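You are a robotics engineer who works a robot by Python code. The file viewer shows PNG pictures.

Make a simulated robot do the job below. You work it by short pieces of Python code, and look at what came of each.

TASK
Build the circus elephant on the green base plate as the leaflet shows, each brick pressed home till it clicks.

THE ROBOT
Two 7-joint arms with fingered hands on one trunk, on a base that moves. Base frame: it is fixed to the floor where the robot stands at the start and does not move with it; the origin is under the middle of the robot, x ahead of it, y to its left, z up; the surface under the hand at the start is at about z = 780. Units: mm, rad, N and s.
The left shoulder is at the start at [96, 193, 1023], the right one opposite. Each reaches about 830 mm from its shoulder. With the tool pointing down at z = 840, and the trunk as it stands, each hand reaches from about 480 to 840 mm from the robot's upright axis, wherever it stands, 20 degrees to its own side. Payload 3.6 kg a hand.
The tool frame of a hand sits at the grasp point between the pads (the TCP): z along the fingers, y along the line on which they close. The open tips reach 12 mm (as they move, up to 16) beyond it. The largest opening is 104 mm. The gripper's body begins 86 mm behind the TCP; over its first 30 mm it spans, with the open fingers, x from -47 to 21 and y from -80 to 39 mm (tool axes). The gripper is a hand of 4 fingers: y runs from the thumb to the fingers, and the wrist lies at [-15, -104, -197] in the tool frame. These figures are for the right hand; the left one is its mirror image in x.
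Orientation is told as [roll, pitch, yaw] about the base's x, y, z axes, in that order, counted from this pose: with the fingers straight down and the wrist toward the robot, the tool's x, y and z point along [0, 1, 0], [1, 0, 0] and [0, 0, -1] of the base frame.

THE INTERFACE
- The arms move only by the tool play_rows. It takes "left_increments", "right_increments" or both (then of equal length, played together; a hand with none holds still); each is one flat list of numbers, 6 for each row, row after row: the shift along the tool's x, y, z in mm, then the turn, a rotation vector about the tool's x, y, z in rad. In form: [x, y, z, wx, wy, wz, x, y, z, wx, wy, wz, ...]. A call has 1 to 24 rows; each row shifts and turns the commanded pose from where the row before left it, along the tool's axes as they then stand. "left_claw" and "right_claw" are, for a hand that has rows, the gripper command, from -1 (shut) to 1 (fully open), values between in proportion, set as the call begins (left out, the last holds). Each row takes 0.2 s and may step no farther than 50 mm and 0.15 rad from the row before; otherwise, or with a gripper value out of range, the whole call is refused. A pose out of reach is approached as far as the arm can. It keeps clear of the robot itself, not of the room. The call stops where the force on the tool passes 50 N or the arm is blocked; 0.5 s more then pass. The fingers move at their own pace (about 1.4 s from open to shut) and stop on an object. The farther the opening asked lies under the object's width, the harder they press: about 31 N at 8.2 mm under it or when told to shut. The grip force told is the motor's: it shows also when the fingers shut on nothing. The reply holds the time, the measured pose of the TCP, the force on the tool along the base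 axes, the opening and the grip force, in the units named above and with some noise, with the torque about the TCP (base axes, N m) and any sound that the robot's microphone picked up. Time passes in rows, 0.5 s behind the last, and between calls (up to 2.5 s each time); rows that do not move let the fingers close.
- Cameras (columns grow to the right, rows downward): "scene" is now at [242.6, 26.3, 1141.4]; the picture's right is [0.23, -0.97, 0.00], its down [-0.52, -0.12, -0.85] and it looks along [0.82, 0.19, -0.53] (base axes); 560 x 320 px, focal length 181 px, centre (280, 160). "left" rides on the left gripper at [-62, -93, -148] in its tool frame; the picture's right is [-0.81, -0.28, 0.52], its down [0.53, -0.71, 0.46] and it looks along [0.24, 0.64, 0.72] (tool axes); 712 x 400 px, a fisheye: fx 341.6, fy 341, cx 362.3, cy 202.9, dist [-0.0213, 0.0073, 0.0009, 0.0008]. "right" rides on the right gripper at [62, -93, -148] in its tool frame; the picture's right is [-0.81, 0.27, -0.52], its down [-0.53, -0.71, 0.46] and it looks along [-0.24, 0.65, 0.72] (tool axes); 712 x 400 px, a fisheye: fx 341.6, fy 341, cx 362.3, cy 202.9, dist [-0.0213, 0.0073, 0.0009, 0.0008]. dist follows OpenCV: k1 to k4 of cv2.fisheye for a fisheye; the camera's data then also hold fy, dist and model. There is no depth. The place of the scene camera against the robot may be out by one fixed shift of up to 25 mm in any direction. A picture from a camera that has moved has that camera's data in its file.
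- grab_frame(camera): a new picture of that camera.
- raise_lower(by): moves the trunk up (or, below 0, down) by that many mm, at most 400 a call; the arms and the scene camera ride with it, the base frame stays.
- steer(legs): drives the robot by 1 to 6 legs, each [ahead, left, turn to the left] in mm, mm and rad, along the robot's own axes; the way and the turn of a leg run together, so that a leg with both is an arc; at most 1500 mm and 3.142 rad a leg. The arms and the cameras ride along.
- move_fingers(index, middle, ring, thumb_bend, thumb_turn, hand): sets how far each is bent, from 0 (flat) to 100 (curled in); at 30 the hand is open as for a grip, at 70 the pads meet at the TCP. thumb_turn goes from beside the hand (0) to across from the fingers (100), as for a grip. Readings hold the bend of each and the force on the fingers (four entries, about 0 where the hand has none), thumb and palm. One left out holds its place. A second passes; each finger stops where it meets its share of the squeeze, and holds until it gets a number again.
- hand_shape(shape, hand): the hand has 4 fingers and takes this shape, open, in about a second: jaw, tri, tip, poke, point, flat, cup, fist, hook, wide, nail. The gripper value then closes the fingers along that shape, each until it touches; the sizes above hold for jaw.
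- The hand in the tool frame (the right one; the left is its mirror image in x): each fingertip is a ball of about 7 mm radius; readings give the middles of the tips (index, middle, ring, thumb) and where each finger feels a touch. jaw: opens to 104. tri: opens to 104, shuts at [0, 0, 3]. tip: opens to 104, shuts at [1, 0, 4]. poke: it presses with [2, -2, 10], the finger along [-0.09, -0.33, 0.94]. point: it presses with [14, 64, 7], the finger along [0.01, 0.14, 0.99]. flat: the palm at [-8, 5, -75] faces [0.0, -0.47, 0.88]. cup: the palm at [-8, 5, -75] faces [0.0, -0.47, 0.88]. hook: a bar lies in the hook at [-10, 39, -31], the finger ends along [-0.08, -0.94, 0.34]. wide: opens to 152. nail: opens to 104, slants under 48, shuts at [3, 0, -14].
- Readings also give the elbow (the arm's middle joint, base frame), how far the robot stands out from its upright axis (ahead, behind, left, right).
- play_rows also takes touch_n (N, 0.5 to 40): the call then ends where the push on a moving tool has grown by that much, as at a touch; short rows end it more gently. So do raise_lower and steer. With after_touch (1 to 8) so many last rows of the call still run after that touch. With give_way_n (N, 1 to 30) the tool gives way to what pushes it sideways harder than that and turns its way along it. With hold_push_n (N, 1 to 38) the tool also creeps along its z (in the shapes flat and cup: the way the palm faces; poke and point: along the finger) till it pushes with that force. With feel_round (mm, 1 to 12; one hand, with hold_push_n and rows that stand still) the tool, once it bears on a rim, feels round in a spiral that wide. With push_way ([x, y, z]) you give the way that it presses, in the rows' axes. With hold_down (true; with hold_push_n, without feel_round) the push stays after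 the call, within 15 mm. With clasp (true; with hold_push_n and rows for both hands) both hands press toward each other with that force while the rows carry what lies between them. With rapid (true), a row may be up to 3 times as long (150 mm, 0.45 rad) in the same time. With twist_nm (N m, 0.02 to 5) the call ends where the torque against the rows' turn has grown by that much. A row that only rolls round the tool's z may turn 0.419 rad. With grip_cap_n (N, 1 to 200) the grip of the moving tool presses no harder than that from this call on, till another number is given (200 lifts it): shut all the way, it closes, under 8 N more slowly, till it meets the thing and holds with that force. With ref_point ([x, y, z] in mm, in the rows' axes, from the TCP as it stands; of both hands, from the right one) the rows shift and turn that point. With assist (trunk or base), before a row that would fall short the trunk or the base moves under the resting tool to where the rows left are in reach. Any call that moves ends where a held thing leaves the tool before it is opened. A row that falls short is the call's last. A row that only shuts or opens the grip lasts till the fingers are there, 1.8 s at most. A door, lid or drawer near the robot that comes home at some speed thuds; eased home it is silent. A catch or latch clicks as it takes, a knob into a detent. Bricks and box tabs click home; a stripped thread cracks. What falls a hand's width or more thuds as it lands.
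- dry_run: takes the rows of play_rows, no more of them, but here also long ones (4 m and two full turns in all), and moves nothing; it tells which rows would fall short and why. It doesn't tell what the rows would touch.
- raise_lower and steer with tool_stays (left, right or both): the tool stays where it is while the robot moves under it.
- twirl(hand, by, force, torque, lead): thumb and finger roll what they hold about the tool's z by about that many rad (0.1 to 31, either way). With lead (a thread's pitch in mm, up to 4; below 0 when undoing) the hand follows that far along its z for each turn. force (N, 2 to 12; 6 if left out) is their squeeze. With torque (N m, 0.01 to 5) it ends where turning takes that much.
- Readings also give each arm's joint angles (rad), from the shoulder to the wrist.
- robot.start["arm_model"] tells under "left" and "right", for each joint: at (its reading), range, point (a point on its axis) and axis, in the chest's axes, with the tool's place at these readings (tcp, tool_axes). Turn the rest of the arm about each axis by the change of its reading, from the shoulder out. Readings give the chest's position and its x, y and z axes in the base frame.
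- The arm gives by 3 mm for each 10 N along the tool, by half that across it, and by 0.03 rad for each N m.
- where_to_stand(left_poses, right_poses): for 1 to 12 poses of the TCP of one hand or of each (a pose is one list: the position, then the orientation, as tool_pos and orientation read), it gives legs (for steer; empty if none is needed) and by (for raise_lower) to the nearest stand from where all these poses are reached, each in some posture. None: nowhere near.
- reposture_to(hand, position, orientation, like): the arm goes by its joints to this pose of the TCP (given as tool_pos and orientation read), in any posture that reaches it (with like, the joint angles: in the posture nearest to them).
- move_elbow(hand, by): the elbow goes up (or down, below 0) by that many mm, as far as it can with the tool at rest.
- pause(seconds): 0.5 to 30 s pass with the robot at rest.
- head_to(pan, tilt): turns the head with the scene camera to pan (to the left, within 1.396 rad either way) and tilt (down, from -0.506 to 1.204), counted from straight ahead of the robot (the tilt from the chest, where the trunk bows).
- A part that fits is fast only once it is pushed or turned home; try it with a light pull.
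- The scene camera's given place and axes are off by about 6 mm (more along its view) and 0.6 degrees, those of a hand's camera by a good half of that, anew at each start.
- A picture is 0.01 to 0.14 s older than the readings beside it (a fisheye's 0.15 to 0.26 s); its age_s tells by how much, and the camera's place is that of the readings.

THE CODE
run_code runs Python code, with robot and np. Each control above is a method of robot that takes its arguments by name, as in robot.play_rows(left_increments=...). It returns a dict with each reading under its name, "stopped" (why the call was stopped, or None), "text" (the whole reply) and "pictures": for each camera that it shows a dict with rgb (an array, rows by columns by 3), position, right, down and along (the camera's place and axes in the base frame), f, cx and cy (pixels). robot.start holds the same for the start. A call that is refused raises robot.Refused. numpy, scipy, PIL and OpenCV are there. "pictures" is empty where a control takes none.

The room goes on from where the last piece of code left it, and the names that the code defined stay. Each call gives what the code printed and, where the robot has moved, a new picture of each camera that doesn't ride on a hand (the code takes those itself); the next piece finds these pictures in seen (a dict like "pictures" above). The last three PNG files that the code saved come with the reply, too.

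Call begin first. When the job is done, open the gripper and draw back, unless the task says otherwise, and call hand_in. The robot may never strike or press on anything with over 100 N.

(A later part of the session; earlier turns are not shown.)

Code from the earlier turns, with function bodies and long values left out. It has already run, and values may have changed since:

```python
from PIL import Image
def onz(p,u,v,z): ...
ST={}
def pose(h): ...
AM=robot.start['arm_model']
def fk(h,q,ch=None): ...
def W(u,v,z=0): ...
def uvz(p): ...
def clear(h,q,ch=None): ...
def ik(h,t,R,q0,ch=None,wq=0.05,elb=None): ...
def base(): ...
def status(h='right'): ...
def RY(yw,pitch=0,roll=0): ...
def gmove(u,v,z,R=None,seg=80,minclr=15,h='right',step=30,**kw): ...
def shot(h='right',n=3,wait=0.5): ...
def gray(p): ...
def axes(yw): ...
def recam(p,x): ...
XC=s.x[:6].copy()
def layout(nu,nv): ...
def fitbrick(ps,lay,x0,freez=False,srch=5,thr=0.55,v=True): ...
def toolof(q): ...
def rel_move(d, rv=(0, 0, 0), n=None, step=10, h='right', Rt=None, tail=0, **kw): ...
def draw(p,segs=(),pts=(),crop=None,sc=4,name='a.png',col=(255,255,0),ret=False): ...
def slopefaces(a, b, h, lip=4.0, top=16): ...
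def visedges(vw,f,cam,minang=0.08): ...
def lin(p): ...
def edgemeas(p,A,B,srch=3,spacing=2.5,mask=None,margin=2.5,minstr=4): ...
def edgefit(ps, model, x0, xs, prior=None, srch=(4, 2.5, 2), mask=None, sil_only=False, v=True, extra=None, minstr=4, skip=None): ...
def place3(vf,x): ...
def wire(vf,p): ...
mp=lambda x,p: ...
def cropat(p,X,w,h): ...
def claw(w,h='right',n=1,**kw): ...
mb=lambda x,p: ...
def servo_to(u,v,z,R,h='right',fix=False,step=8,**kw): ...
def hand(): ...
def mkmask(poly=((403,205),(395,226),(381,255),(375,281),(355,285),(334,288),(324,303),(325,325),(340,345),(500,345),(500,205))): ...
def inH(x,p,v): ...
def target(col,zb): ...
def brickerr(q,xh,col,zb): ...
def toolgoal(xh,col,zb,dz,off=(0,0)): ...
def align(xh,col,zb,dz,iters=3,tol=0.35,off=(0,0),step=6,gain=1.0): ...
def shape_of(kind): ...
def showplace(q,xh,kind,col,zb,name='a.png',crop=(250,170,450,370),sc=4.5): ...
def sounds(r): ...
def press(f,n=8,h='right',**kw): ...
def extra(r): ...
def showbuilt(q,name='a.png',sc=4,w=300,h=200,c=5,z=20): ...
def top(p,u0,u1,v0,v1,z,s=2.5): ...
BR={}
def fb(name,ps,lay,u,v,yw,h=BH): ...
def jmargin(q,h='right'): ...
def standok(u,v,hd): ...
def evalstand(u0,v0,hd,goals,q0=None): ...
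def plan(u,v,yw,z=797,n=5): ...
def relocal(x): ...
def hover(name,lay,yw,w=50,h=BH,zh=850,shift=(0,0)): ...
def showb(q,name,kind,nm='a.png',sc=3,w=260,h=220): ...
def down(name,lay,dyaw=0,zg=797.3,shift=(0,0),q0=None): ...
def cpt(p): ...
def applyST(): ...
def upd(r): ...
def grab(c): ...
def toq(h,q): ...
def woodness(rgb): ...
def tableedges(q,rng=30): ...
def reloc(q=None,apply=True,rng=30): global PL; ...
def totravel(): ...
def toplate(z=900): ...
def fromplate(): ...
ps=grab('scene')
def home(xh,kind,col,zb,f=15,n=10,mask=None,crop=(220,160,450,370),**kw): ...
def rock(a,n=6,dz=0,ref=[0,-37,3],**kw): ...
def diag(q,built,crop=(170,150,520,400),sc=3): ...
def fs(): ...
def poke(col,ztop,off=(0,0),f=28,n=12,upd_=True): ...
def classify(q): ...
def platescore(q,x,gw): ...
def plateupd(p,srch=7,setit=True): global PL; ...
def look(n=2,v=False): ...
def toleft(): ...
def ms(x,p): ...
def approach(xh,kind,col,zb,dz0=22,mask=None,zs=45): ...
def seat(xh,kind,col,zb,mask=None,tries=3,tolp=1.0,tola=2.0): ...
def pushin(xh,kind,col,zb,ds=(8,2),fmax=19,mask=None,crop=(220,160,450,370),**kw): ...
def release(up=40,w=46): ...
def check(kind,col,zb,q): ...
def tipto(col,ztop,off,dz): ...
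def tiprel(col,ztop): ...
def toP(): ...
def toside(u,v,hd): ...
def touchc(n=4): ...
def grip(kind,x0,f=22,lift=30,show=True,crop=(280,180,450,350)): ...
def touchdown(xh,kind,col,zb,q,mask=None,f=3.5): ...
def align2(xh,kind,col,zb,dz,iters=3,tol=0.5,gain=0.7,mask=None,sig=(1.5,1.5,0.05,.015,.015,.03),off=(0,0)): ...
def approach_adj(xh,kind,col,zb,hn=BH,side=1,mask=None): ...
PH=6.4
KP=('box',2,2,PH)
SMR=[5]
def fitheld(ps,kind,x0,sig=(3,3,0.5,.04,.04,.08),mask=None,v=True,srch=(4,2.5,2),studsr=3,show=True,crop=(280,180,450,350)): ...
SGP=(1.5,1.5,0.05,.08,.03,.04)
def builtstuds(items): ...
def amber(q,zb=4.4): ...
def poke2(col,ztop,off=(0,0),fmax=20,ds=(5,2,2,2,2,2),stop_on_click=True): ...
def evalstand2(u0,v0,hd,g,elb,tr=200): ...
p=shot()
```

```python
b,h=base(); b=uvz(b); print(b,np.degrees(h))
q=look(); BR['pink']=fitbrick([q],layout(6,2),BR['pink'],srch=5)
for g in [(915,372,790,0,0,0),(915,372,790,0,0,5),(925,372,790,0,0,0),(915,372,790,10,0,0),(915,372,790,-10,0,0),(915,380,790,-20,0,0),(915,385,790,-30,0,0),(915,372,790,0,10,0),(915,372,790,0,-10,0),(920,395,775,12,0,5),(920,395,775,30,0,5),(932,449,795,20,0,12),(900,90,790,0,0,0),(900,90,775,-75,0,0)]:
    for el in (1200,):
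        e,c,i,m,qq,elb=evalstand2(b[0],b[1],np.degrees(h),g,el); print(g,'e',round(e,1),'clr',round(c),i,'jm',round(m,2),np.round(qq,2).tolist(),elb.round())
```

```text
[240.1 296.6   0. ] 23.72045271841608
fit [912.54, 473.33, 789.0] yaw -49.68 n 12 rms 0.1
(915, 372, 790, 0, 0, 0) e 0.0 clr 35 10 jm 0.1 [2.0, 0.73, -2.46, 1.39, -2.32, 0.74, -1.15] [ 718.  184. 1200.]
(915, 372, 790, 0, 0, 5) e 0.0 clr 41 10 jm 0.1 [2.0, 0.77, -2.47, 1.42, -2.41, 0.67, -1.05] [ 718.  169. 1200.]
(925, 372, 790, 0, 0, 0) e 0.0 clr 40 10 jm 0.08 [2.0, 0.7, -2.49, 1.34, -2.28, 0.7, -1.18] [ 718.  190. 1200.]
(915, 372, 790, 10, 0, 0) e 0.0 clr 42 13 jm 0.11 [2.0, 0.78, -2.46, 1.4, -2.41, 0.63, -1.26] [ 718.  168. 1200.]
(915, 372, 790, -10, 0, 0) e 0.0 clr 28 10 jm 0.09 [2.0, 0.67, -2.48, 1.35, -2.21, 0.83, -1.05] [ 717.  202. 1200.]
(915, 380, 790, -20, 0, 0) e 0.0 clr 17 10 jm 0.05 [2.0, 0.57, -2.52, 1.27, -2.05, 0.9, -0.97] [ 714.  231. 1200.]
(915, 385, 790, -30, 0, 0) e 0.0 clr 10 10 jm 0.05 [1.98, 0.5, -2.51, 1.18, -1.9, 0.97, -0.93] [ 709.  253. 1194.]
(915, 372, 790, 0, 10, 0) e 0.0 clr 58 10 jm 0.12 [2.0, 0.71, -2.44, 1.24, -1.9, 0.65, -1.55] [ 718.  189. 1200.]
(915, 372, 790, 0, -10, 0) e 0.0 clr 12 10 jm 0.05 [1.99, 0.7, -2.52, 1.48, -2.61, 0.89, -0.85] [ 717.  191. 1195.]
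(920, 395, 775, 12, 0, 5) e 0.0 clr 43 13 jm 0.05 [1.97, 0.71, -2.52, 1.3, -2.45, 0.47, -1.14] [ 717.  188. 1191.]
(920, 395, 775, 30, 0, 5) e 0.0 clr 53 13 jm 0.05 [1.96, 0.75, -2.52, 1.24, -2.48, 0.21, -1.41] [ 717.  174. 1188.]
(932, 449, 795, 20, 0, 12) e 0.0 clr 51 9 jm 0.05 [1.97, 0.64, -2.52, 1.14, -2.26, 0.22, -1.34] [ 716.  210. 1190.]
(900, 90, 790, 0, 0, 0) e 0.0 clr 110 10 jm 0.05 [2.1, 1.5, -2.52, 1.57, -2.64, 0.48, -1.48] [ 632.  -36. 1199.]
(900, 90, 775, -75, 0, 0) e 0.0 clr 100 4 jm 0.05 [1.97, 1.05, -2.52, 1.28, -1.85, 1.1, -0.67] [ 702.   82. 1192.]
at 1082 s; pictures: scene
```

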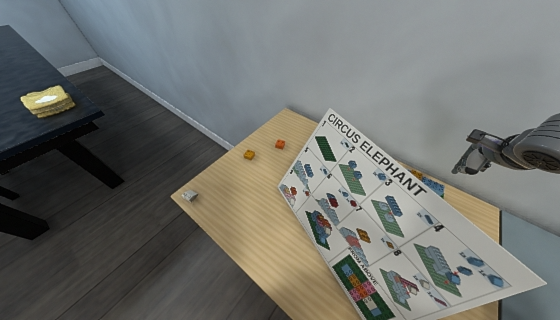

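```python
for (u,v) in [(933,449),(912,473),(940,410),(920,400)]:
    out=[]
    for yw_ in (0,15,30):
        for pi_ in (0,8,15):
            for ro_ in (0,6,12):
                e,c,i,m,qq,elb=evalstand2(b[0],b[1],np.degrees(h),(u,v,797,yw_,pi_,ro_),1200)
                if e<1: out.append((round(c),i,yw_,pi_,ro_,round(m,2),np.round(qq,2).tolist()))
    out.sort(reverse=True); print(u,v)
    for o in [o for o in out if o[6][5]>0.3][:7]: print('  ',o)
print(AM['right']['range'])
```

```text
933 449
   (66, 9, 30, 8, 12, np.float64(0.05), [1.91, 0.6, -2.45, 0.9, -0.78, 0.32, -2.95])
   (60, 9, 15, 15, 12, np.float64(0.05), [1.92, 0.53, -2.52, 0.84, -0.88, 0.44, -2.54])
   (58, 9, 30, 8, 6, np.float64(0.05), [1.95, 0.56, -2.52, 0.94, -1.06, 0.32, -2.68])
   (57, 9, 30, 15, 6, np.float64(0.05), [1.88, 0.49, -2.44, 0.71, -0.8, 0.55, -2.95])
   (53, 9, 0, 15, 12, np.float64(0.05), [1.95, 0.53, -2.52, 0.93, -1.26, 0.47, -1.93])
   (52, 9, 15, 15, 6, np.float64(0.05), [1.93, 0.48, -2.52, 0.81, -1.03, 0.51, -2.44])
   (49, 9, 30, 8, 0, np.float64(0.05), [1.96, 0.53, -2.52, 0.96, -1.35, 0.38, -2.43])
912 473
   (51, 9, 30, 15, 12, np.float64(0.05), [1.9, 0.49, -2.47, 0.79, -0.69, 0.49, -2.95])
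   (46, 9, 15, 15, 12, np.float64(0.05), [1.95, 0.5, -2.52, 0.92, -1.05, 0.42, -2.33])
   (43, 9, 30, 15, 6, np.float64(0.05), [1.93, 0.45, -2.52, 0.81, -0.85, 0.49, -2.81])
   (41, 9, 15, 8, 12, np.float64(0.05), [1.98, 0.55, -2.52, 1.09, -1.64, 0.33, -1.78])
   (39, 9, 0, 15, 12, np.float64(0.05), [1.97, 0.49, -2.52, 1.0, -1.39, 0.48, -1.75])
   (38, 9, 15, 15, 6, np.float64(0.05), [1.95, 0.45, -2.52, 0.89, -1.16, 0.51, -2.27])
   (37, 13, 30, 8, 6, np.float64(0.05), [1.97, 0.52, -2.52, 1.01, -1.29, 0.32, -2.41])
940 410
   (79, 4, 30, 8, 12, np.float64(0.05), [1.88, 0.73, -2.31, 0.95, -0.94, 0.35, -2.95])
   (78, 9, 15, 15, 12, np.float64(0.05), [1.94, 0.62, -2.52, 0.9, -0.88, 0.42, -2.6])
   (73, 5, 30, 15, 6, np.float64(0.05), [1.87, 0.62, -2.35, 0.8, -0.94, 0.55, -2.95])
   (71, 9, 15, 15, 6, np.float64(0.05), [1.95, 0.58, -2.52, 0.89, -1.06, 0.48, -2.47])
   (71, 9, 0, 15, 12, np.float64(0.05), [1.97, 0.63, -2.52, 1.0, -1.29, 0.44, -1.96])
   (69, 9, 30, 15, 0, np.float64(0.05), [1.94, 0.55, -2.52, 0.83, -0.96, 0.51, -2.85])
   (68, 9, 30, 8, 0, np.float64(0.05), [1.98, 0.62, -2.52, 1.03, -1.39, 0.35, -2.46])
920 400
   (83, 4, 30, 15, 12, np.float64(0.05), [1.9, 0.72, -2.34, 0.95, -0.9, 0.47, -2.95])
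   (79, 9, 15, 15, 12, np.float64(0.05), [2.0, 0.69, -2.52, 1.08, -1.14, 0.37, -2.37])
   (78, 9, 30, 15, 6, np.float64(0.05), [1.98, 0.65, -2.52, 0.99, -0.94, 0.43, -2.84])
   (72, 9, 15, 15, 6, np.float64(0.06), [2.0, 0.65, -2.51, 1.07, -1.3, 0.45, -2.25])
   (72, 9, 15, 8, 12, np.float64(0.09), [2.0, 0.76, -2.48, 1.22, -1.79, 0.31, -1.8])
   (71, 9, 30, 15, 0, np.float64(0.05), [2.0, 0.62, -2.52, 1.03, -1.2, 0.47, -2.64])
   (71, 9, 0, 15, 12, np.float64(0.1), [2.0, 0.71, -2.47, 1.16, -1.57, 0.46, -1.74])
[[-1.15192, 2.96706], [-0.40143, 2.56563], [-2.56563, 2.56563], [0.03491, 2.51327], [-2.86234, 2.86234], [-2.00713, 2.00713], [-3.00197, 3.00197]]
at 1082 s; pictures: none, as the robot has not moved
```

```python
Rs=RY(5,13,9)
ok=gmove(915,300,930,RY(3,8,5),seg=50,minclr=30)
ok=ok and gmove(930,390,900,Rs,seg=40,minclr=30)
ok=ok and gmove(933,420,850,Rs,seg=30,minclr=30)
q=recam(shot(),XC); gray(q); BR['pink']=fitbrick([q],layout(6,2),BR['pink'],srch=5)
draw(q,sc=2,name='r.png')
```

```text
uvz [913.4 300.3 932. ] ori [0.093, 0.139, 0.057] F [-0.2 -0.1 -0.9] w 0.0 g 0.1 clr 113 4 cam 91 elb [ 679.   31. 1189.] q [1.69, 1.29, -1.46, 1.67, -2.1, 1.1, -1.96] 
uvz [931.5 389.6 899.2] ori [0.156, 0.22, 0.089] F [ 0.2  0.4 -1.2] w 0.0 g 0.0 clr 79 4 cam 91 elb [ 706.  110. 1166.] q [1.7, 1.0, -1.5, 1.36, -2.0, 1.04, -2.01] 
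uvz [933.  419.9 849.2] ori [0.159, 0.231, 0.091] F [-0.   0.4  0. ] w 0.0 g 0.1 clr 60 5 cam 91 elb [ 707.  151. 1142.] q [1.63, 0.86, -1.51, 1.18, -2.02, 0.96, -2.01] 
fit [910.15, 474.23, 789.0] yaw -49.58 n 12 rms 0.18
at 1088 s; pictures: scene, r.png
```

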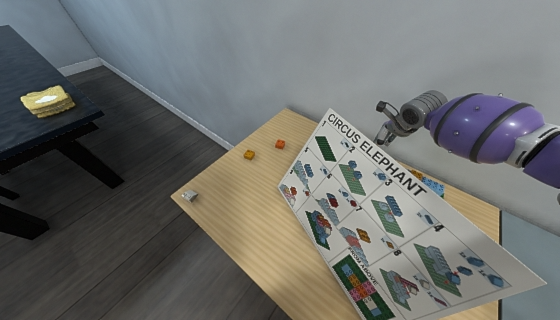

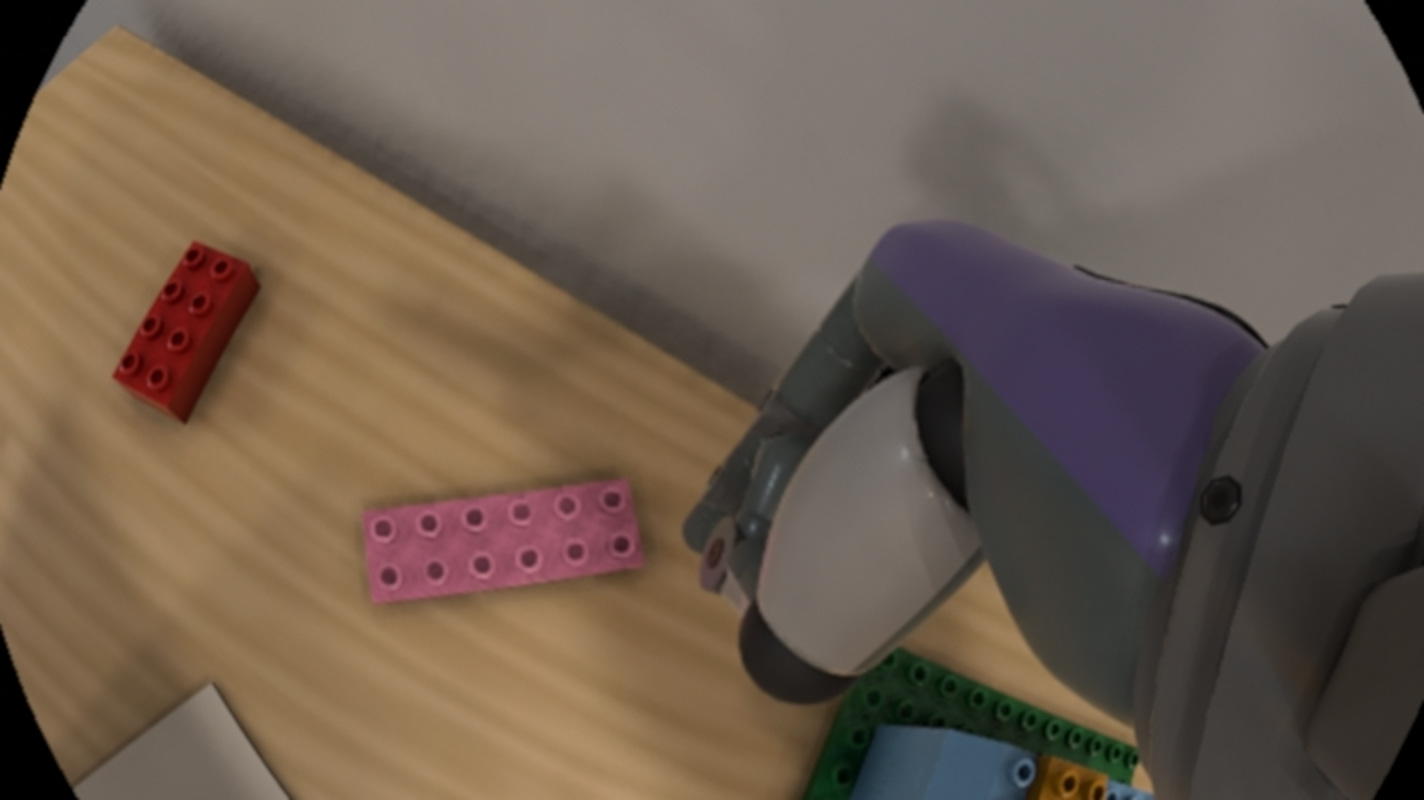

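```python
r=upd(robot.move_elbow(hand='right',by=40)); print(r['stopped']); status()
x=BR['pink']; eu,ev=axes(x[3]); Hc=W(x[0],x[1],789)+32*eu; print(uvz(Hc))
tip=np.array(ST['right_fingertips'][0]); t_=Hc+[0,0,30]-Rs@tip
ok=gmove(*uvz(t_),Rs,seg=20,minclr=30)
q=recam(shot(),XC); gray(q); BR['pink']=fitbrick([q],layout(6,2),BR['pink'],srch=5)
t,Rt=toolof(q); print(uvz(t+Rt@tip))
qn=np.array(ST['right_joint angles']); qp,e=ik('right',pose('right')[0]-[0,0,30],Rs,qn); print(clear('right',qp).round())
draw(q,pts=[Hc,t+Rt@tip],sc=2,name='r.png')
```

```text
None
uvz [933.4 420.3 849.7] ori [0.161, 0.229, 0.091] F [ 0.3  0.3 -0.5] w 0.0 g 0.0 clr 84 9 cam 91 elb [ 718.  162. 1182.] q [1.86, 0.84, -1.92, 1.19, -1.84, 0.8, -1.93] 
[930.9 449.9 789. ]
uvz [928.6 446.6 823.2] ori [0.156, 0.217, 0.083] F [-0.3  0.6  0.4] w 0.0 g 0.1 clr 61 9 cam 91 elb [ 717.  189. 1163.] q [1.8, 0.74, -1.92, 1.09, -1.87, 0.77, -1.88] 
fit [911.56, 473.4, 789.0] yaw -49.43 n 11 rms 0.45
[930.5 449.3 821.3]
[201. 157. 116.  84.  61.  55.  67.  67.  61.  51.  59.  84. 102.  77. 109. 119. 113.]
at 1091 s; pictures: scene, r.png
```

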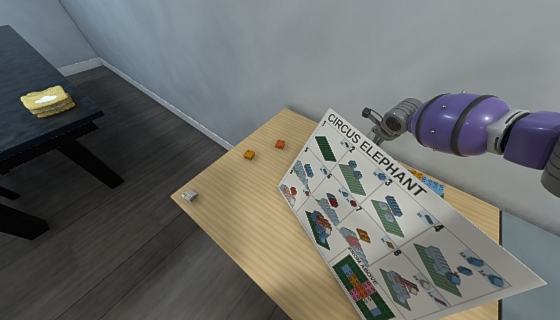

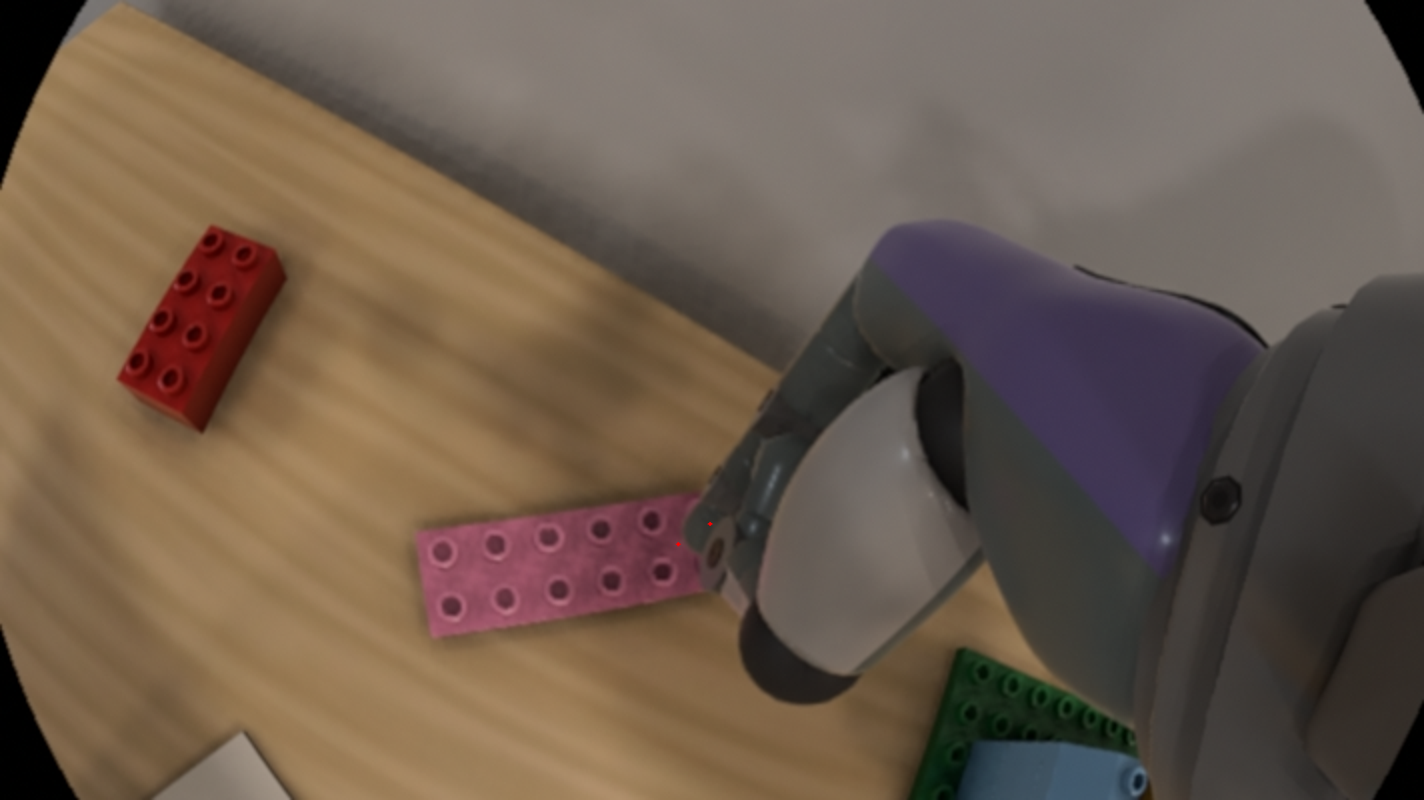

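```python
r=rel_move([0,-2,-18],step=5,touch_n=2.5); status()
r=rel_move([0,0,-18],step=1.5,touch_n=2); status(); fs()
q=recam(shot(),XC); t,Rt=toolof(q); print(uvz(t+Rt@tip))
if r['stopped']:
    r=rel_move([0,-30,0],step=4,touch_n=8); status(); fs()
q=recam(shot(),XC); t,Rt=toolof(q); print(uvz(t+Rt@tip)); draw(q,sc=2,name='r.png')
```

```text
uvz [930.6 443.1 804.9] ori [0.156, 0.217, 0.083] F [-0.2 -1.   0.1] w 0.0 g 0.0 clr 55 9 cam 91 elb [ 716.  193. 1154.] q [1.76, 0.72, -1.92, 1.05, -1.87, 0.73, -1.89] 
uvz [930.8 443.4 801.5] ori [0.156, 0.216, 0.083] F [-0.8 -0.1  1. ] w 0.0 g 0.0 clr 54 9 cam 91 elb [ 710.  196. 1151.] q [1.75, 0.72, -1.92, 1.03, -1.86, 0.72, -1.9] stopped in row 5 (right hand): the force on the tool changed by as much as was asked; the commanded pose now lies on the row's line, as far along as the tool got
[0.6, 0.0, 0.0, 0.0, 0.0, 0.0] [-0.8, 0.1, 1.0] [[-3.1, 3.1, 10.7], None, None, None]
[930.3 446.3 801.2]
uvz [929.1 412.5 802.6] ori [0.156, 0.216, 0.083] F [ 0.8  0.4 -0.3] w 0.0 g 0.0 clr 65 9 cam 91 elb [ 718.  166. 1157.] q [1.75, 0.81, -1.92, 1.13, -1.9, 0.71, -1.88] 
[0.0, 0.0, 0.0, 0.1, 0.1, 0.0] [0.9, 0.2, -0.3] None
[930.2 416.  800. ]
at 1097 s; pictures: scene, r.png
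```

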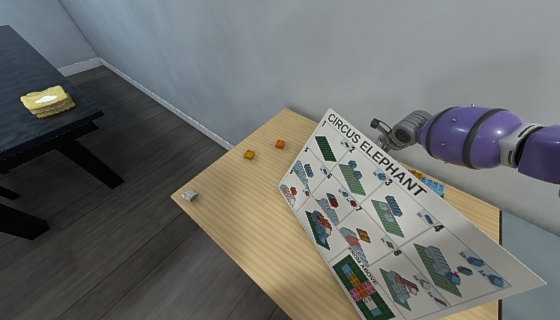

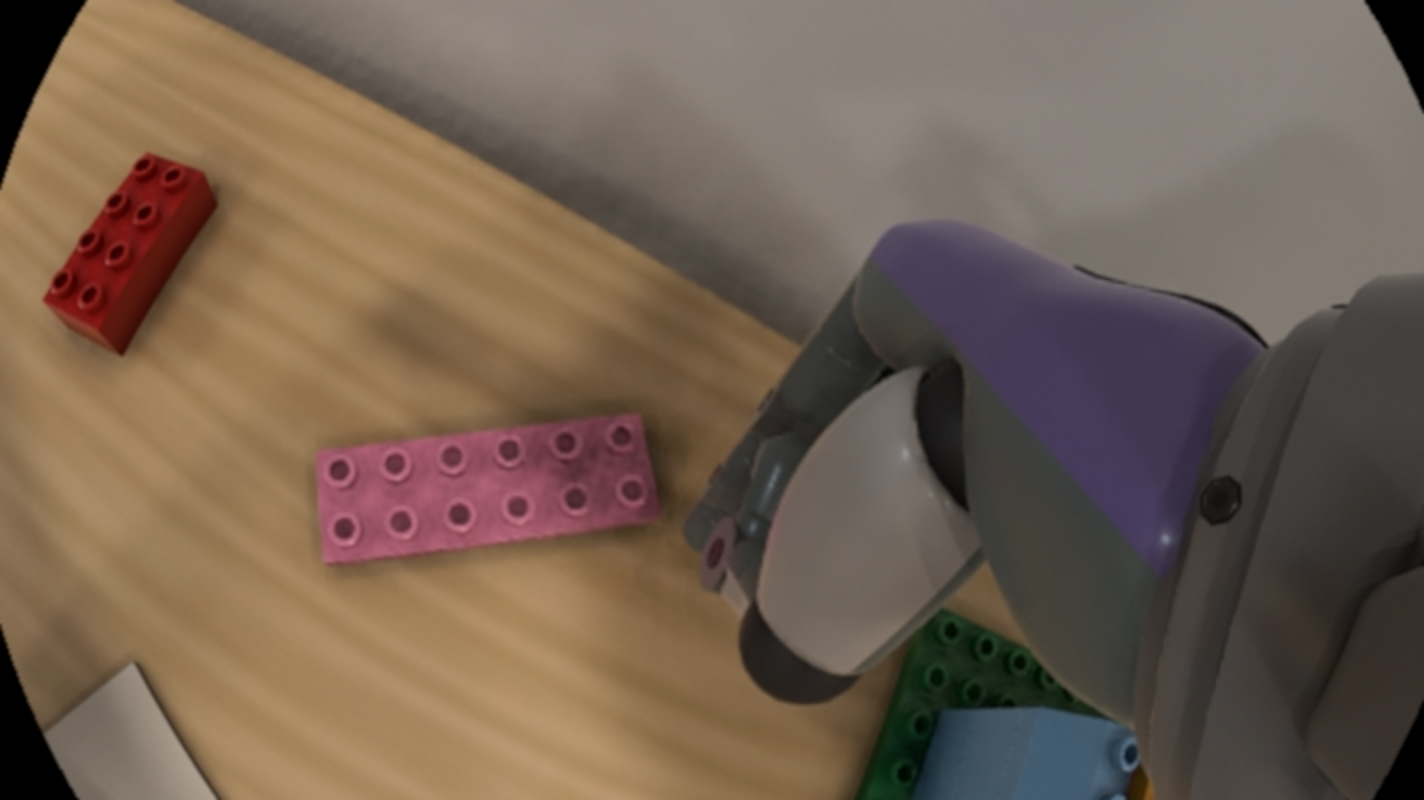

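```python
rel_move([0,0,10],step=5)
rel_move([0,33,0],step=10,touch_n=4); status()
for i in range(2):
    q=recam(shot(),XC); gray(q); t,Rt=toolof(q)
    if i==0:
        BR['pink']=fitbrick([q],layout(6,2),BR['pink'],srch=4); x=BR['pink']; eu,ev=axes(x[3]); Hc=W(x[0],x[1],789)+32*eu
    d=uvz(Hc+W(-0.5,1.5,18)-(t+Rt@tip)); print(d); rel_move(d*0.8,Rt=Rt,step=4)
r=rel_move([0,0,-16],step=1.2,touch_n=3); status(); fs()
r=rel_move([0,0,-1.5],n=2); fs()
q=recam(shot(),XC); t,Rt=toolof(q); print(uvz(t+Rt@tip),uvz(Hc),ST['right_mean force']); draw(q,sc=2,name='r.png')
```

```text
uvz [930.1 447.4 811.7] ori [0.156, 0.217, 0.083] F [-0.4 -0.2 -0.3] w 0.0 g 0.1 clr 56 9 cam 91 elb [ 714.  196. 1154.] q [1.76, 0.72, -1.9, 1.05, -1.87, 0.75, -1.9] 
fit [911.03, 473.96, 789.0] yaw -49.44 n 10 rms 0.19
[ 0.5 -0.1 -2.8]
[ 1.   0.2 -1.8]
uvz [931.9 444.8 796.4] ori [0.156, 0.217, 0.083] F [-1.  -0.5  0.8] w 0.0 g 0.0 clr 51 9 cam 91 elb [ 710.  199. 1148.] q [1.73, 0.7, -1.9, 1.01, -1.87, 0.72, -1.91] stopped in row 13 (right hand): the force on the tool changed by as much as was asked; the commanded pose now lies on the row's line, as far along as the tool got
[1.4, 0.1, 0.0, 0.0, 0.0, 0.1] [-1.1, -0.2, 0.8] [[1.5, 0.7, 10.6], None, None, None]
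[2.9, 0.0, 0.1, 0.1, 0.0, 0.0] [0.0, 0.3, 3.4] [[2.4, 2.5, 11.1], None, None, None]
[930.8 449.2 795.3] [931.8 449.6 789. ] [0.09, -0.26, 3.59]
at 1106 s; pictures: scene, r.png
```

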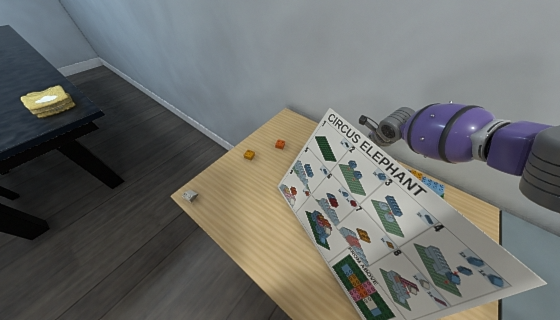

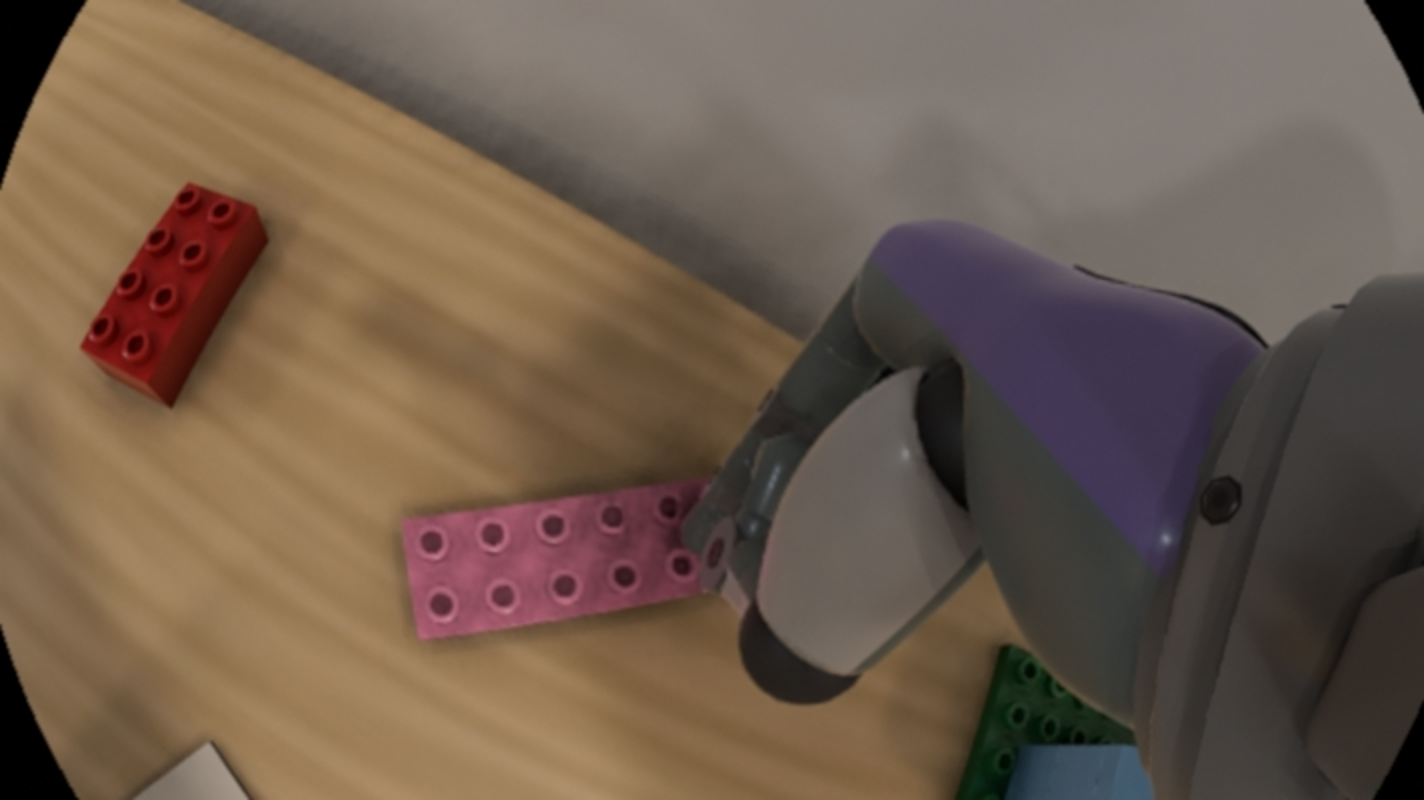

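```python
r=rel_move([0,-15,0],step=3,touch_n=8); fs()
r=rel_move([0,-15,0],step=3,touch_n=8); status(); fs()
q=recam(shot(),XC); t,Rt=toolof(q); print(uvz(t+Rt@tip)); draw(q,sc=2,name='r.png')
```

```text
[5.3, 0.0, 0.0, 0.0, 0.0, 0.1] [1.5, 1.5, 6.0] [[2.4, 2.2, 10.9], None, None, None]
uvz [932.4 416.2 796. ] ori [0.159, 0.221, 0.084] F [-0.7  0.7  4.4] w 0.0 g 0.1 clr 63 5 cam 91 elb [ 715.  173. 1150.] q [1.73, 0.79, -1.9, 1.08, -1.88, 0.7, -1.92] 
[4.8, 0.0, 0.0, 0.1, 0.0, 0.1] [-0.5, 0.9, 4.4] [[1.2, 2.2, 9.8], None, None, None]
[930.6 421.  796.3]
at 1109 s; pictures: scene, r.png
```

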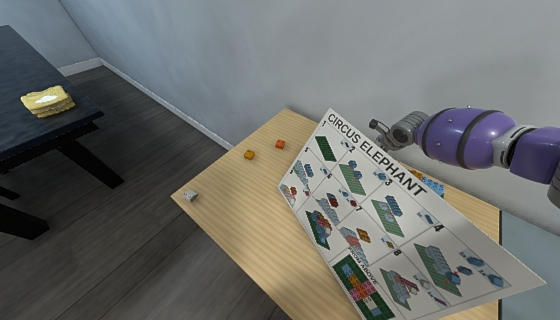

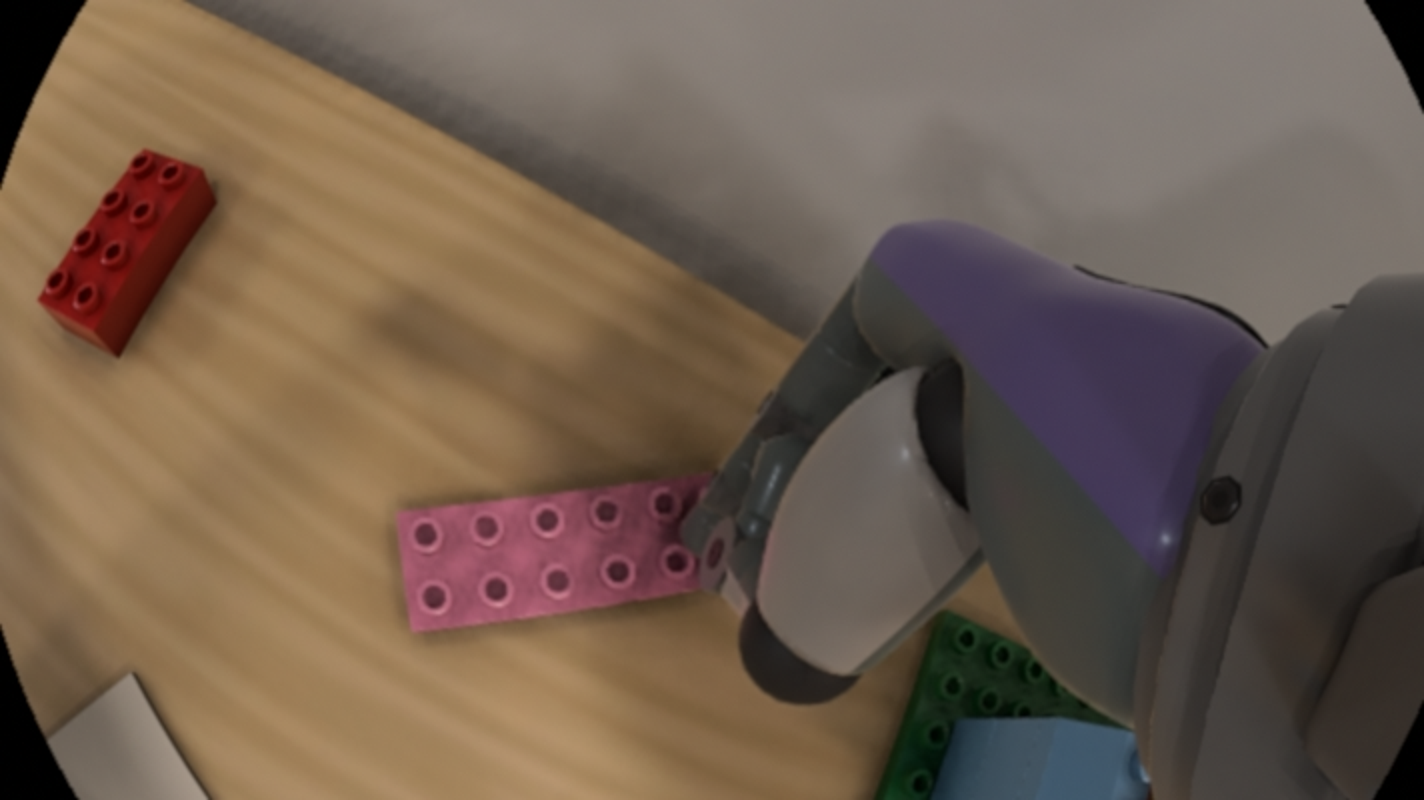

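```python
r=rel_move([2,-15,0.3],step=3,touch_n=8); fs()
r=rel_move([3,-15,0.3],step=3,touch_n=8); status(); fs()
q=recam(shot(),XC); t,Rt=toolof(q); print(uvz(t+Rt@tip)); draw(q,sc=2,name='r.png')
qn=np.array(ST['right_joint angles'])
for g in [(915,415,773,40,0,0),(915,415,773,40,0,5),(920,400,773,40,0,0),(920,400,773,40,0,5),(920,400,773,25,0,5),(920,400,773,10,0,5),(920,372,789,0,0,0),(920,372,789,0,0,3),(920,372,789,10,0,3),(920,372,789,20,0,3)]:
    for el in (None,1190):
        qp,e=ik('right',W(*g[:3]),RY(*g[3:]),qn,elb=el); c=clear('right',qp); print(g,el,round(e,1),round(c.min()),c.argmin(),np.round(qp,2).tolist(),uvz(fk('right',qp)[2][3]).round())
```

```text
[6.0, 0.0, 0.1, 0.1, 0.1, 0.0] [0.6, 2.5, 4.8] [[2.0, 3.6, 10.3], None, None, None]
uvz [935.9 386.2 798.9] ori [0.161, 0.22, 0.085] F [0.4 2.  6.5] w 0.0 g 0.1 clr 67 4 cam 91 elb [ 712.  152. 1154.] q [1.73, 0.86, -1.9, 1.12, -1.87, 0.68, -1.96] 
[6.9, 0.1, 0.0, 0.1, 0.0, 0.0] [0.9, 1.8, 6.5] [[2.3, 4.4, 10.4], None, None, None]
[937.4 391.2 796.9]
(915, 415, 773, 40, 0, 0) None 0.0 36 13 [1.7, 0.86, -1.98, 1.22, -2.18, 0.38, -2.23] [ 709.  149. 1144.]
(915, 415, 773, 40, 0, 0) 1190 0.0 36 13 [1.95, 0.71, -2.52, 1.22, -2.43, 0.18, -1.62] [ 719.  192. 1187.]
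(915, 415, 773, 40, 0, 5) None 0.0 49 13 [1.7, 0.86, -2.01, 1.18, -1.91, 0.28, -2.43] [ 709.  147. 1145.]
(915, 415, 773, 40, 0, 5) 1190 0.0 49 13 [1.93, 0.73, -2.52, 1.18, -2.19, 0.07, -1.83] [ 718.  187. 1184.]
(920, 400, 773, 40, 0, 0) None 0.0 47 13 [1.77, 0.86, -2.13, 1.22, -2.16, 0.31, -2.18] [ 712.  148. 1157.]
(920, 400, 773, 40, 0, 0) 1190 0.0 47 13 [1.95, 0.75, -2.52, 1.22, -2.42, 0.16, -1.65] [ 719.  182. 1187.]
(920, 400, 773, 40, 0, 5) None 0.0 59 13 [1.69, 0.89, -2.0, 1.17, -1.84, 0.27, -2.53] [ 708.  138. 1145.]
(920, 400, 773, 40, 0, 5) 1190 0.0 59 13 [1.93, 0.76, -2.52, 1.17, -1.99, 0.05, -2.04] [ 718.  177. 1183.]
(920, 400, 773, 25, 0, 5) None 0.0 47 13 [1.77, 0.86, -2.12, 1.26, -2.37, 0.41, -1.71] [ 712.  148. 1157.]
(920, 400, 773, 25, 0, 5) 1190 0.0 47 13 [1.95, 0.74, -2.52, 1.26, -2.53, 0.29, -1.28] [ 719.  182. 1188.]
(920, 400, 773, 10, 0, 5) None 0.0 39 9 [1.62, 0.87, -1.85, 1.3, -2.49, 0.7, -1.55] [ 705.  142. 1132.]
(920, 400, 773, 10, 0, 5) 1190 0.0 40 10 [1.96, 0.7, -2.51, 1.3, -2.45, 0.5, -1.1] [ 719.  196. 1190.]
(920, 372, 789, 0, 0, 0) None 0.0 38 10 [1.76, 0.87, -2.02, 1.38, -2.43, 0.89, -1.38] [ 712.  148. 1157.]
(920, 372, 789, 0, 0, 0) 1190 0.0 39 10 [1.95, 0.78, -2.36, 1.38, -2.35, 0.77, -1.21] [ 719.  176. 1190.]
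(920, 372, 789, 0, 0, 3) None 0.0 42 10 [1.76, 0.89, -2.03, 1.4, -2.45, 0.84, -1.34] [ 711.  140. 1158.]
(920, 372, 789, 0, 0, 3) 1190 0.0 42 10 [1.95, 0.8, -2.36, 1.4, -2.39, 0.73, -1.16] [ 718.  167. 1190.]
(920, 372, 789, 10, 0, 3) None 0.0 50 9 [1.66, 0.96, -1.88, 1.4, -2.48, 0.74, -1.57] [ 705.  119. 1147.]
(920, 372, 789, 10, 0, 3) 1190 0.0 51 13 [1.94, 0.85, -2.36, 1.4, -2.45, 0.6, -1.29] [ 717.  153. 1190.]
(920, 372, 789, 20, 0, 3) None 0.0 53 13 [1.8, 0.95, -2.11, 1.38, -2.43, 0.54, -1.64] [ 710.  123. 1168.]
(920, 372, 789, 20, 0, 3) 1190 0.0 53 13 [1.94, 0.88, -2.36, 1.38, -2.46, 0.46, -1.45] [ 716.  143. 1190.]
at 1113 s; pictures: scene, r.png
```

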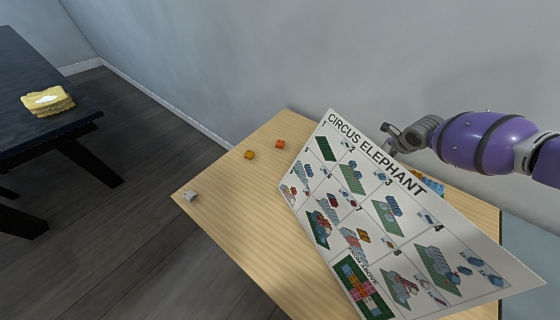

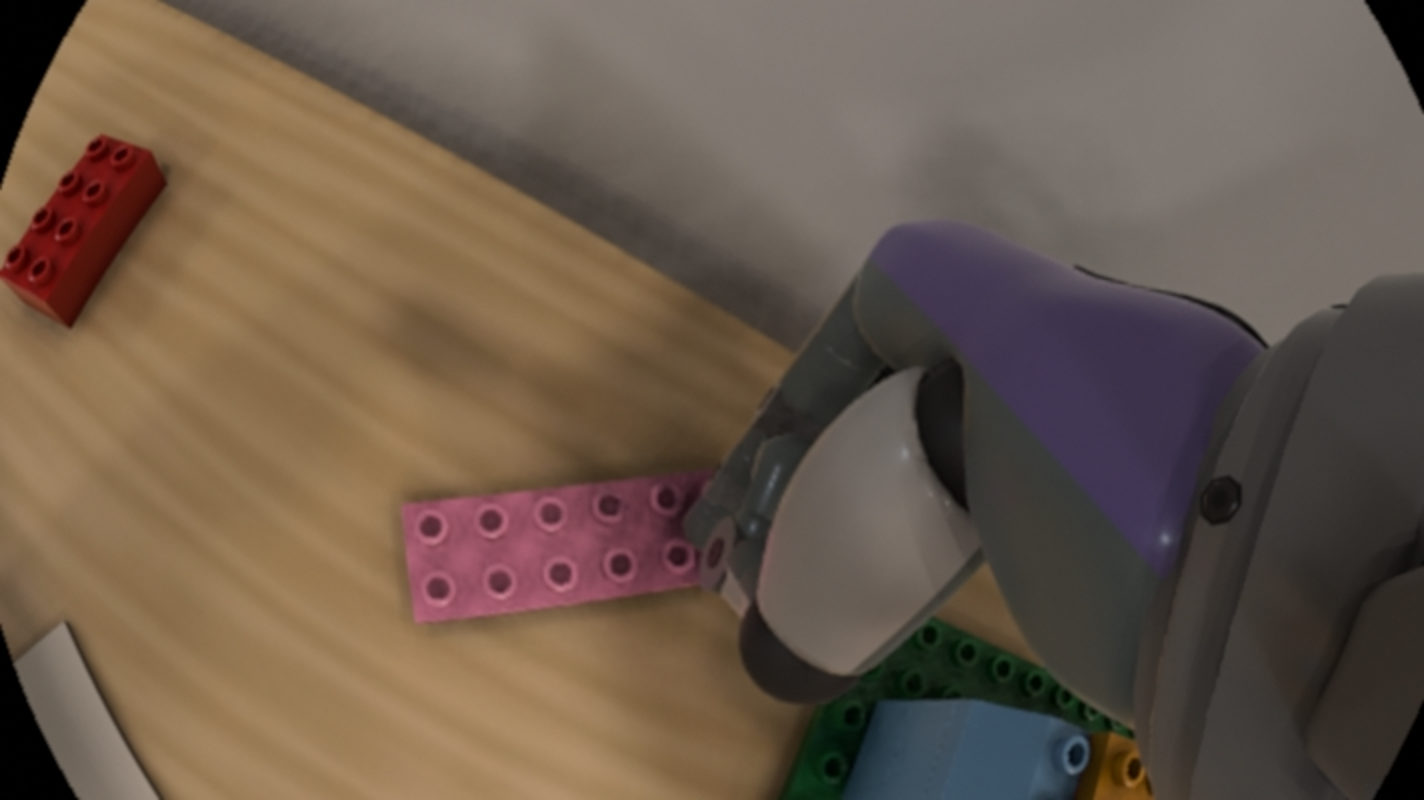

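```python
r=rel_move([3,-10,0.5],step=2.5,touch_n=6); fs()
rel_move([0,0,8],step=3); fs(); rel_move([0,10,25],step=8); 
ok=gmove(925,400,865,RY(22,5,6),seg=30,minclr=30)
r=upd(robot.hand_shape(shape='nail',hand='right')); claw(43,n=3,grip_cap_n=5); hand()
ok=gmove(922,402,845,RY(40,0,3),seg=30,minclr=30)
q=recam(shot(),XC); gray(q); x=BR['pink'].copy(); x[:2]=[919,409]; x[3]=np.radians(-50)
BR['pink']=fitbrick([q],layout(6,2),x,srch=6)
showb(q,'pink',('box',6,2,PH),nm='a.png',sc=3,w=340,h=240)
```

```text
[4.2, 0.0, 0.0, 0.1, 0.0, 0.0] [0.2, 0.6, 3.6] [[1.6, 3.3, 9.8], None, None, None]
[0.0, 0.0, 0.0, 0.0, 0.0, 0.0] [-0.5, 0.2, 0.0] None
uvz [926.5 400.2 862.8] ori [0.104, 0.095, 0.387] F [0.2 0.3 0. ] w 0.0 g 0.0 clr 78 13 cam 91 elb [ 710.  115. 1184.] q [1.86, 0.99, -1.89, 1.39, -2.0, 0.7, -2.12] 
{'wrist_force': [-0.8, -0.3, 0.8], 'moment': [-0.02, -0.03, 0.0], 'width': 42.7, 'finger_force': 0.0, 'bend': [63.0, 93.0, 95.0, 41.0, 100.0], 'finger forces': [0.0, 0.1, 0.1, 0.0, 0.0, 0.0], 'fingertips': [[0.9, 28.7, -13.9], [-8.4, -3.8, -47.2], [-25.0, -7.5, -55.2], [0.6, -29.4, -13.7]]} []
uvz [920.3 403.3 845.1] ori [0.053, -0.008, 0.692] F [ 0.4  0.  -0.2] w 42.7 g 0.0 clr 64 13 cam 91 elb [ 710.  110. 1182.] q [1.84, 1.01, -1.96, 1.39, -1.98, 0.47, -2.42] 
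fit [921.13, 404.63, 789.0] yaw -51.66 n 8 rms 0.17
at 1123 s; pictures: scene, a.png
```

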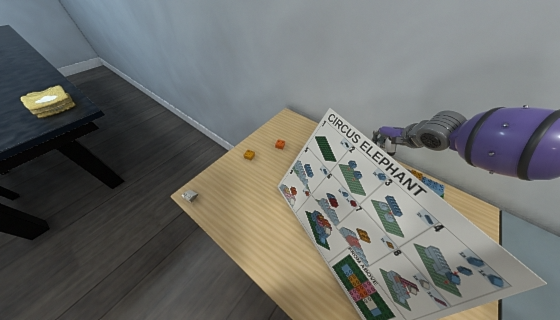

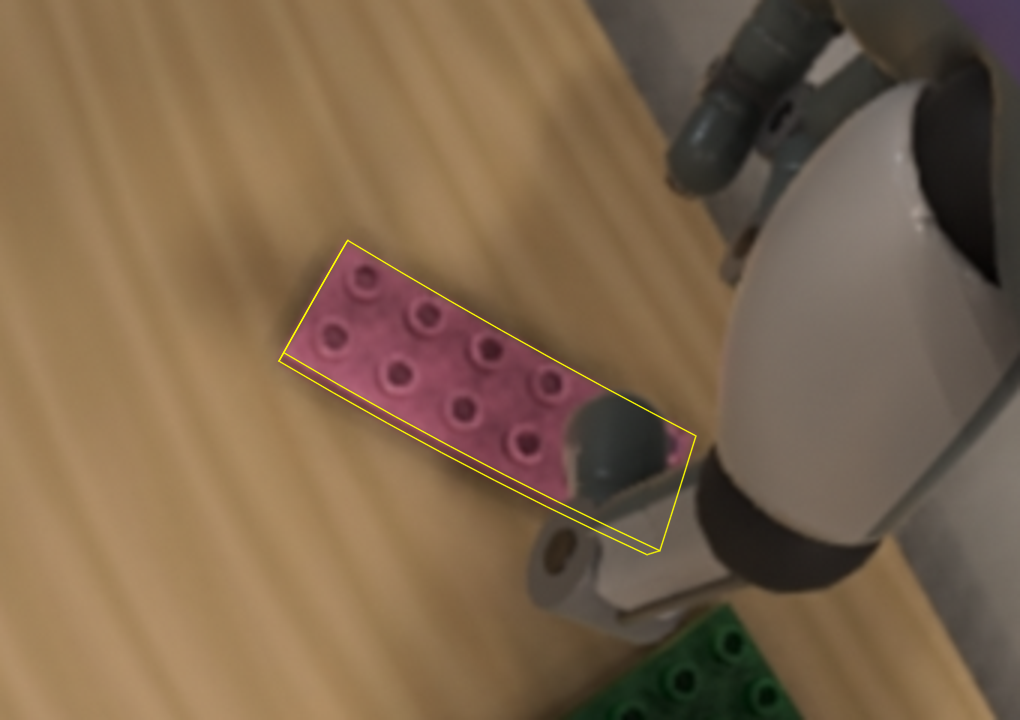

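```python
def nailto(x,yw,z,roll=0,**kw):
    R=RY(yw,0,roll); mid=np.array([0.0,-0.3,-8]); t_=W(x[0],x[1],0)-R@mid; c=uvz(t_)
    return servo_to(c[0],c[1],z,R,**kw)
yw=np.degrees(BR['pink'][3])+90
nailto(BR['pink'],yw,800,2,step=8,touch_n=4); status()
q=recam(shot(),XC); gray(q); BR['pink']=fitbrick([q],layout(6,2),BR['pink'],srch=3)
nailto(BR['pink'],yw,786,2,step=3,touch_n=3); status()
q=recam(shot(),XC); gray(q); x=fitbrick([q],layout(6,2),BR['pink'],srch=3); t,Rt=toolof(q); print(uvz(t),Rt.T@(W(x[0],x[1],782)-t))
showb(q,'pink',('box',6,2,PH),nm='a.png',sc=3,w=340,h=240)
```

```text
uvz [923.5 406.  799.7] ori [0.034, 0.005, 0.674] F [-0.2 -0.1 -0.1] w 42.7 g 0.0 clr 56 13 cam 91 elb [ 711.  131. 1156.] q [1.74, 0.92, -1.96, 1.26, -2.04, 0.4, -2.35] 
fit [920.9, 403.14, 789.0] yaw -51.32 n 9 rms 0.43
uvz [922.8 405.5 786.3] ori [0.035, 0.001, 0.668] F [0.4 0.1 0.3] w 42.7 g 0.1 clr 52 13 cam 91 elb [ 707.  136. 1152.] q [1.7, 0.9, -1.95, 1.23, -2.08, 0.38, -2.32] 
fit [921.37, 402.45, 789.0] yaw -51.63 n 8 rms 0.19
[921.4 403.6 786.5] [-1.  -0.7  4.5]
at 1129 s; pictures: scene, a.png
```

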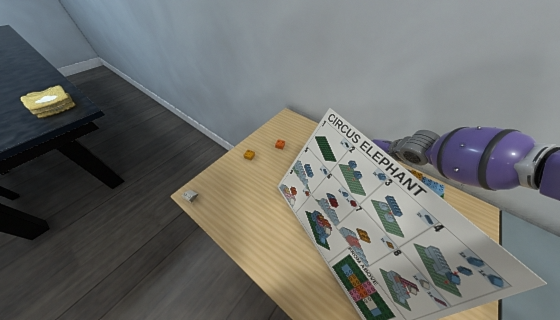

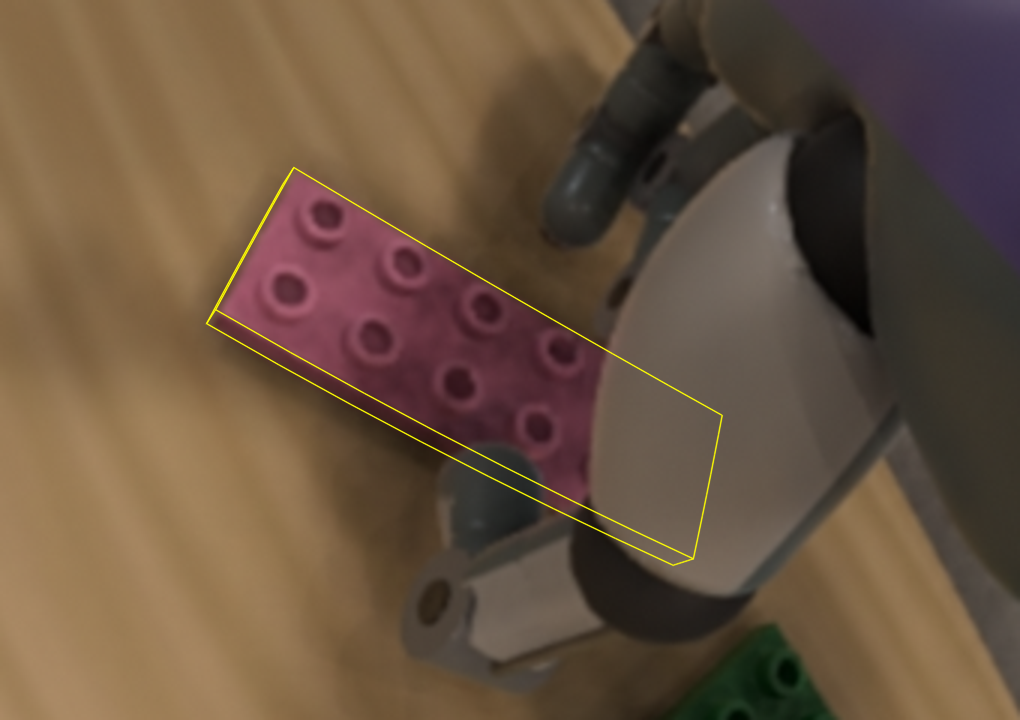

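```python
d=uvz(Rt@np.array([-1.6,-0.4,0])); rel_move([d[0],d[1],-6],step=2,Rt=Rt,touch_n=3); status()
r=press(3,n=10); status(); hand()
```

```text
uvz [923.1 402.8 780.7] ori [0.036, 0.001, 0.671] F [-0.2 -0.1  0.2] w 42.7 g 0.1 clr 52 13 cam 91 elb [ 711.  139. 1147.] q [1.69, 0.9, -1.95, 1.22, -2.08, 0.36, -2.33] 
uvz [923.4 402.6 774. ] ori [0.035, -0.002, 0.67] F [-0.5  0.1  3.4] w 43.2 g 0.1 clr 51 13 cam 91 elb [ 707.  143. 1141.] q [1.67, 0.88, -1.94, 1.19, -2.08, 0.35, -2.33] 
{'wrist_force': [-0.5, 0.2, 3.4], 'moment': [-0.02, 0.0, -0.03], 'width': 43.2, 'finger_force': 0.1, 'bend': [63.0, 93.0, 95.0, 41.0, 100.0], 'finger forces': [1.3, 0.0, 0.0, 0.0, 2.6, 0.0], 'fingertips': [[1.2, 28.6, -14.1], [-8.4, -3.8, -47.2], [-25.0, -7.5, -55.2], [1.6, -28.9, -15.3]], 'touch': [[5.0, 25.5, -6.6], None, None, [-2.1, -23.2, -7.6]]} []
at 1132 s; pictures: scene
```

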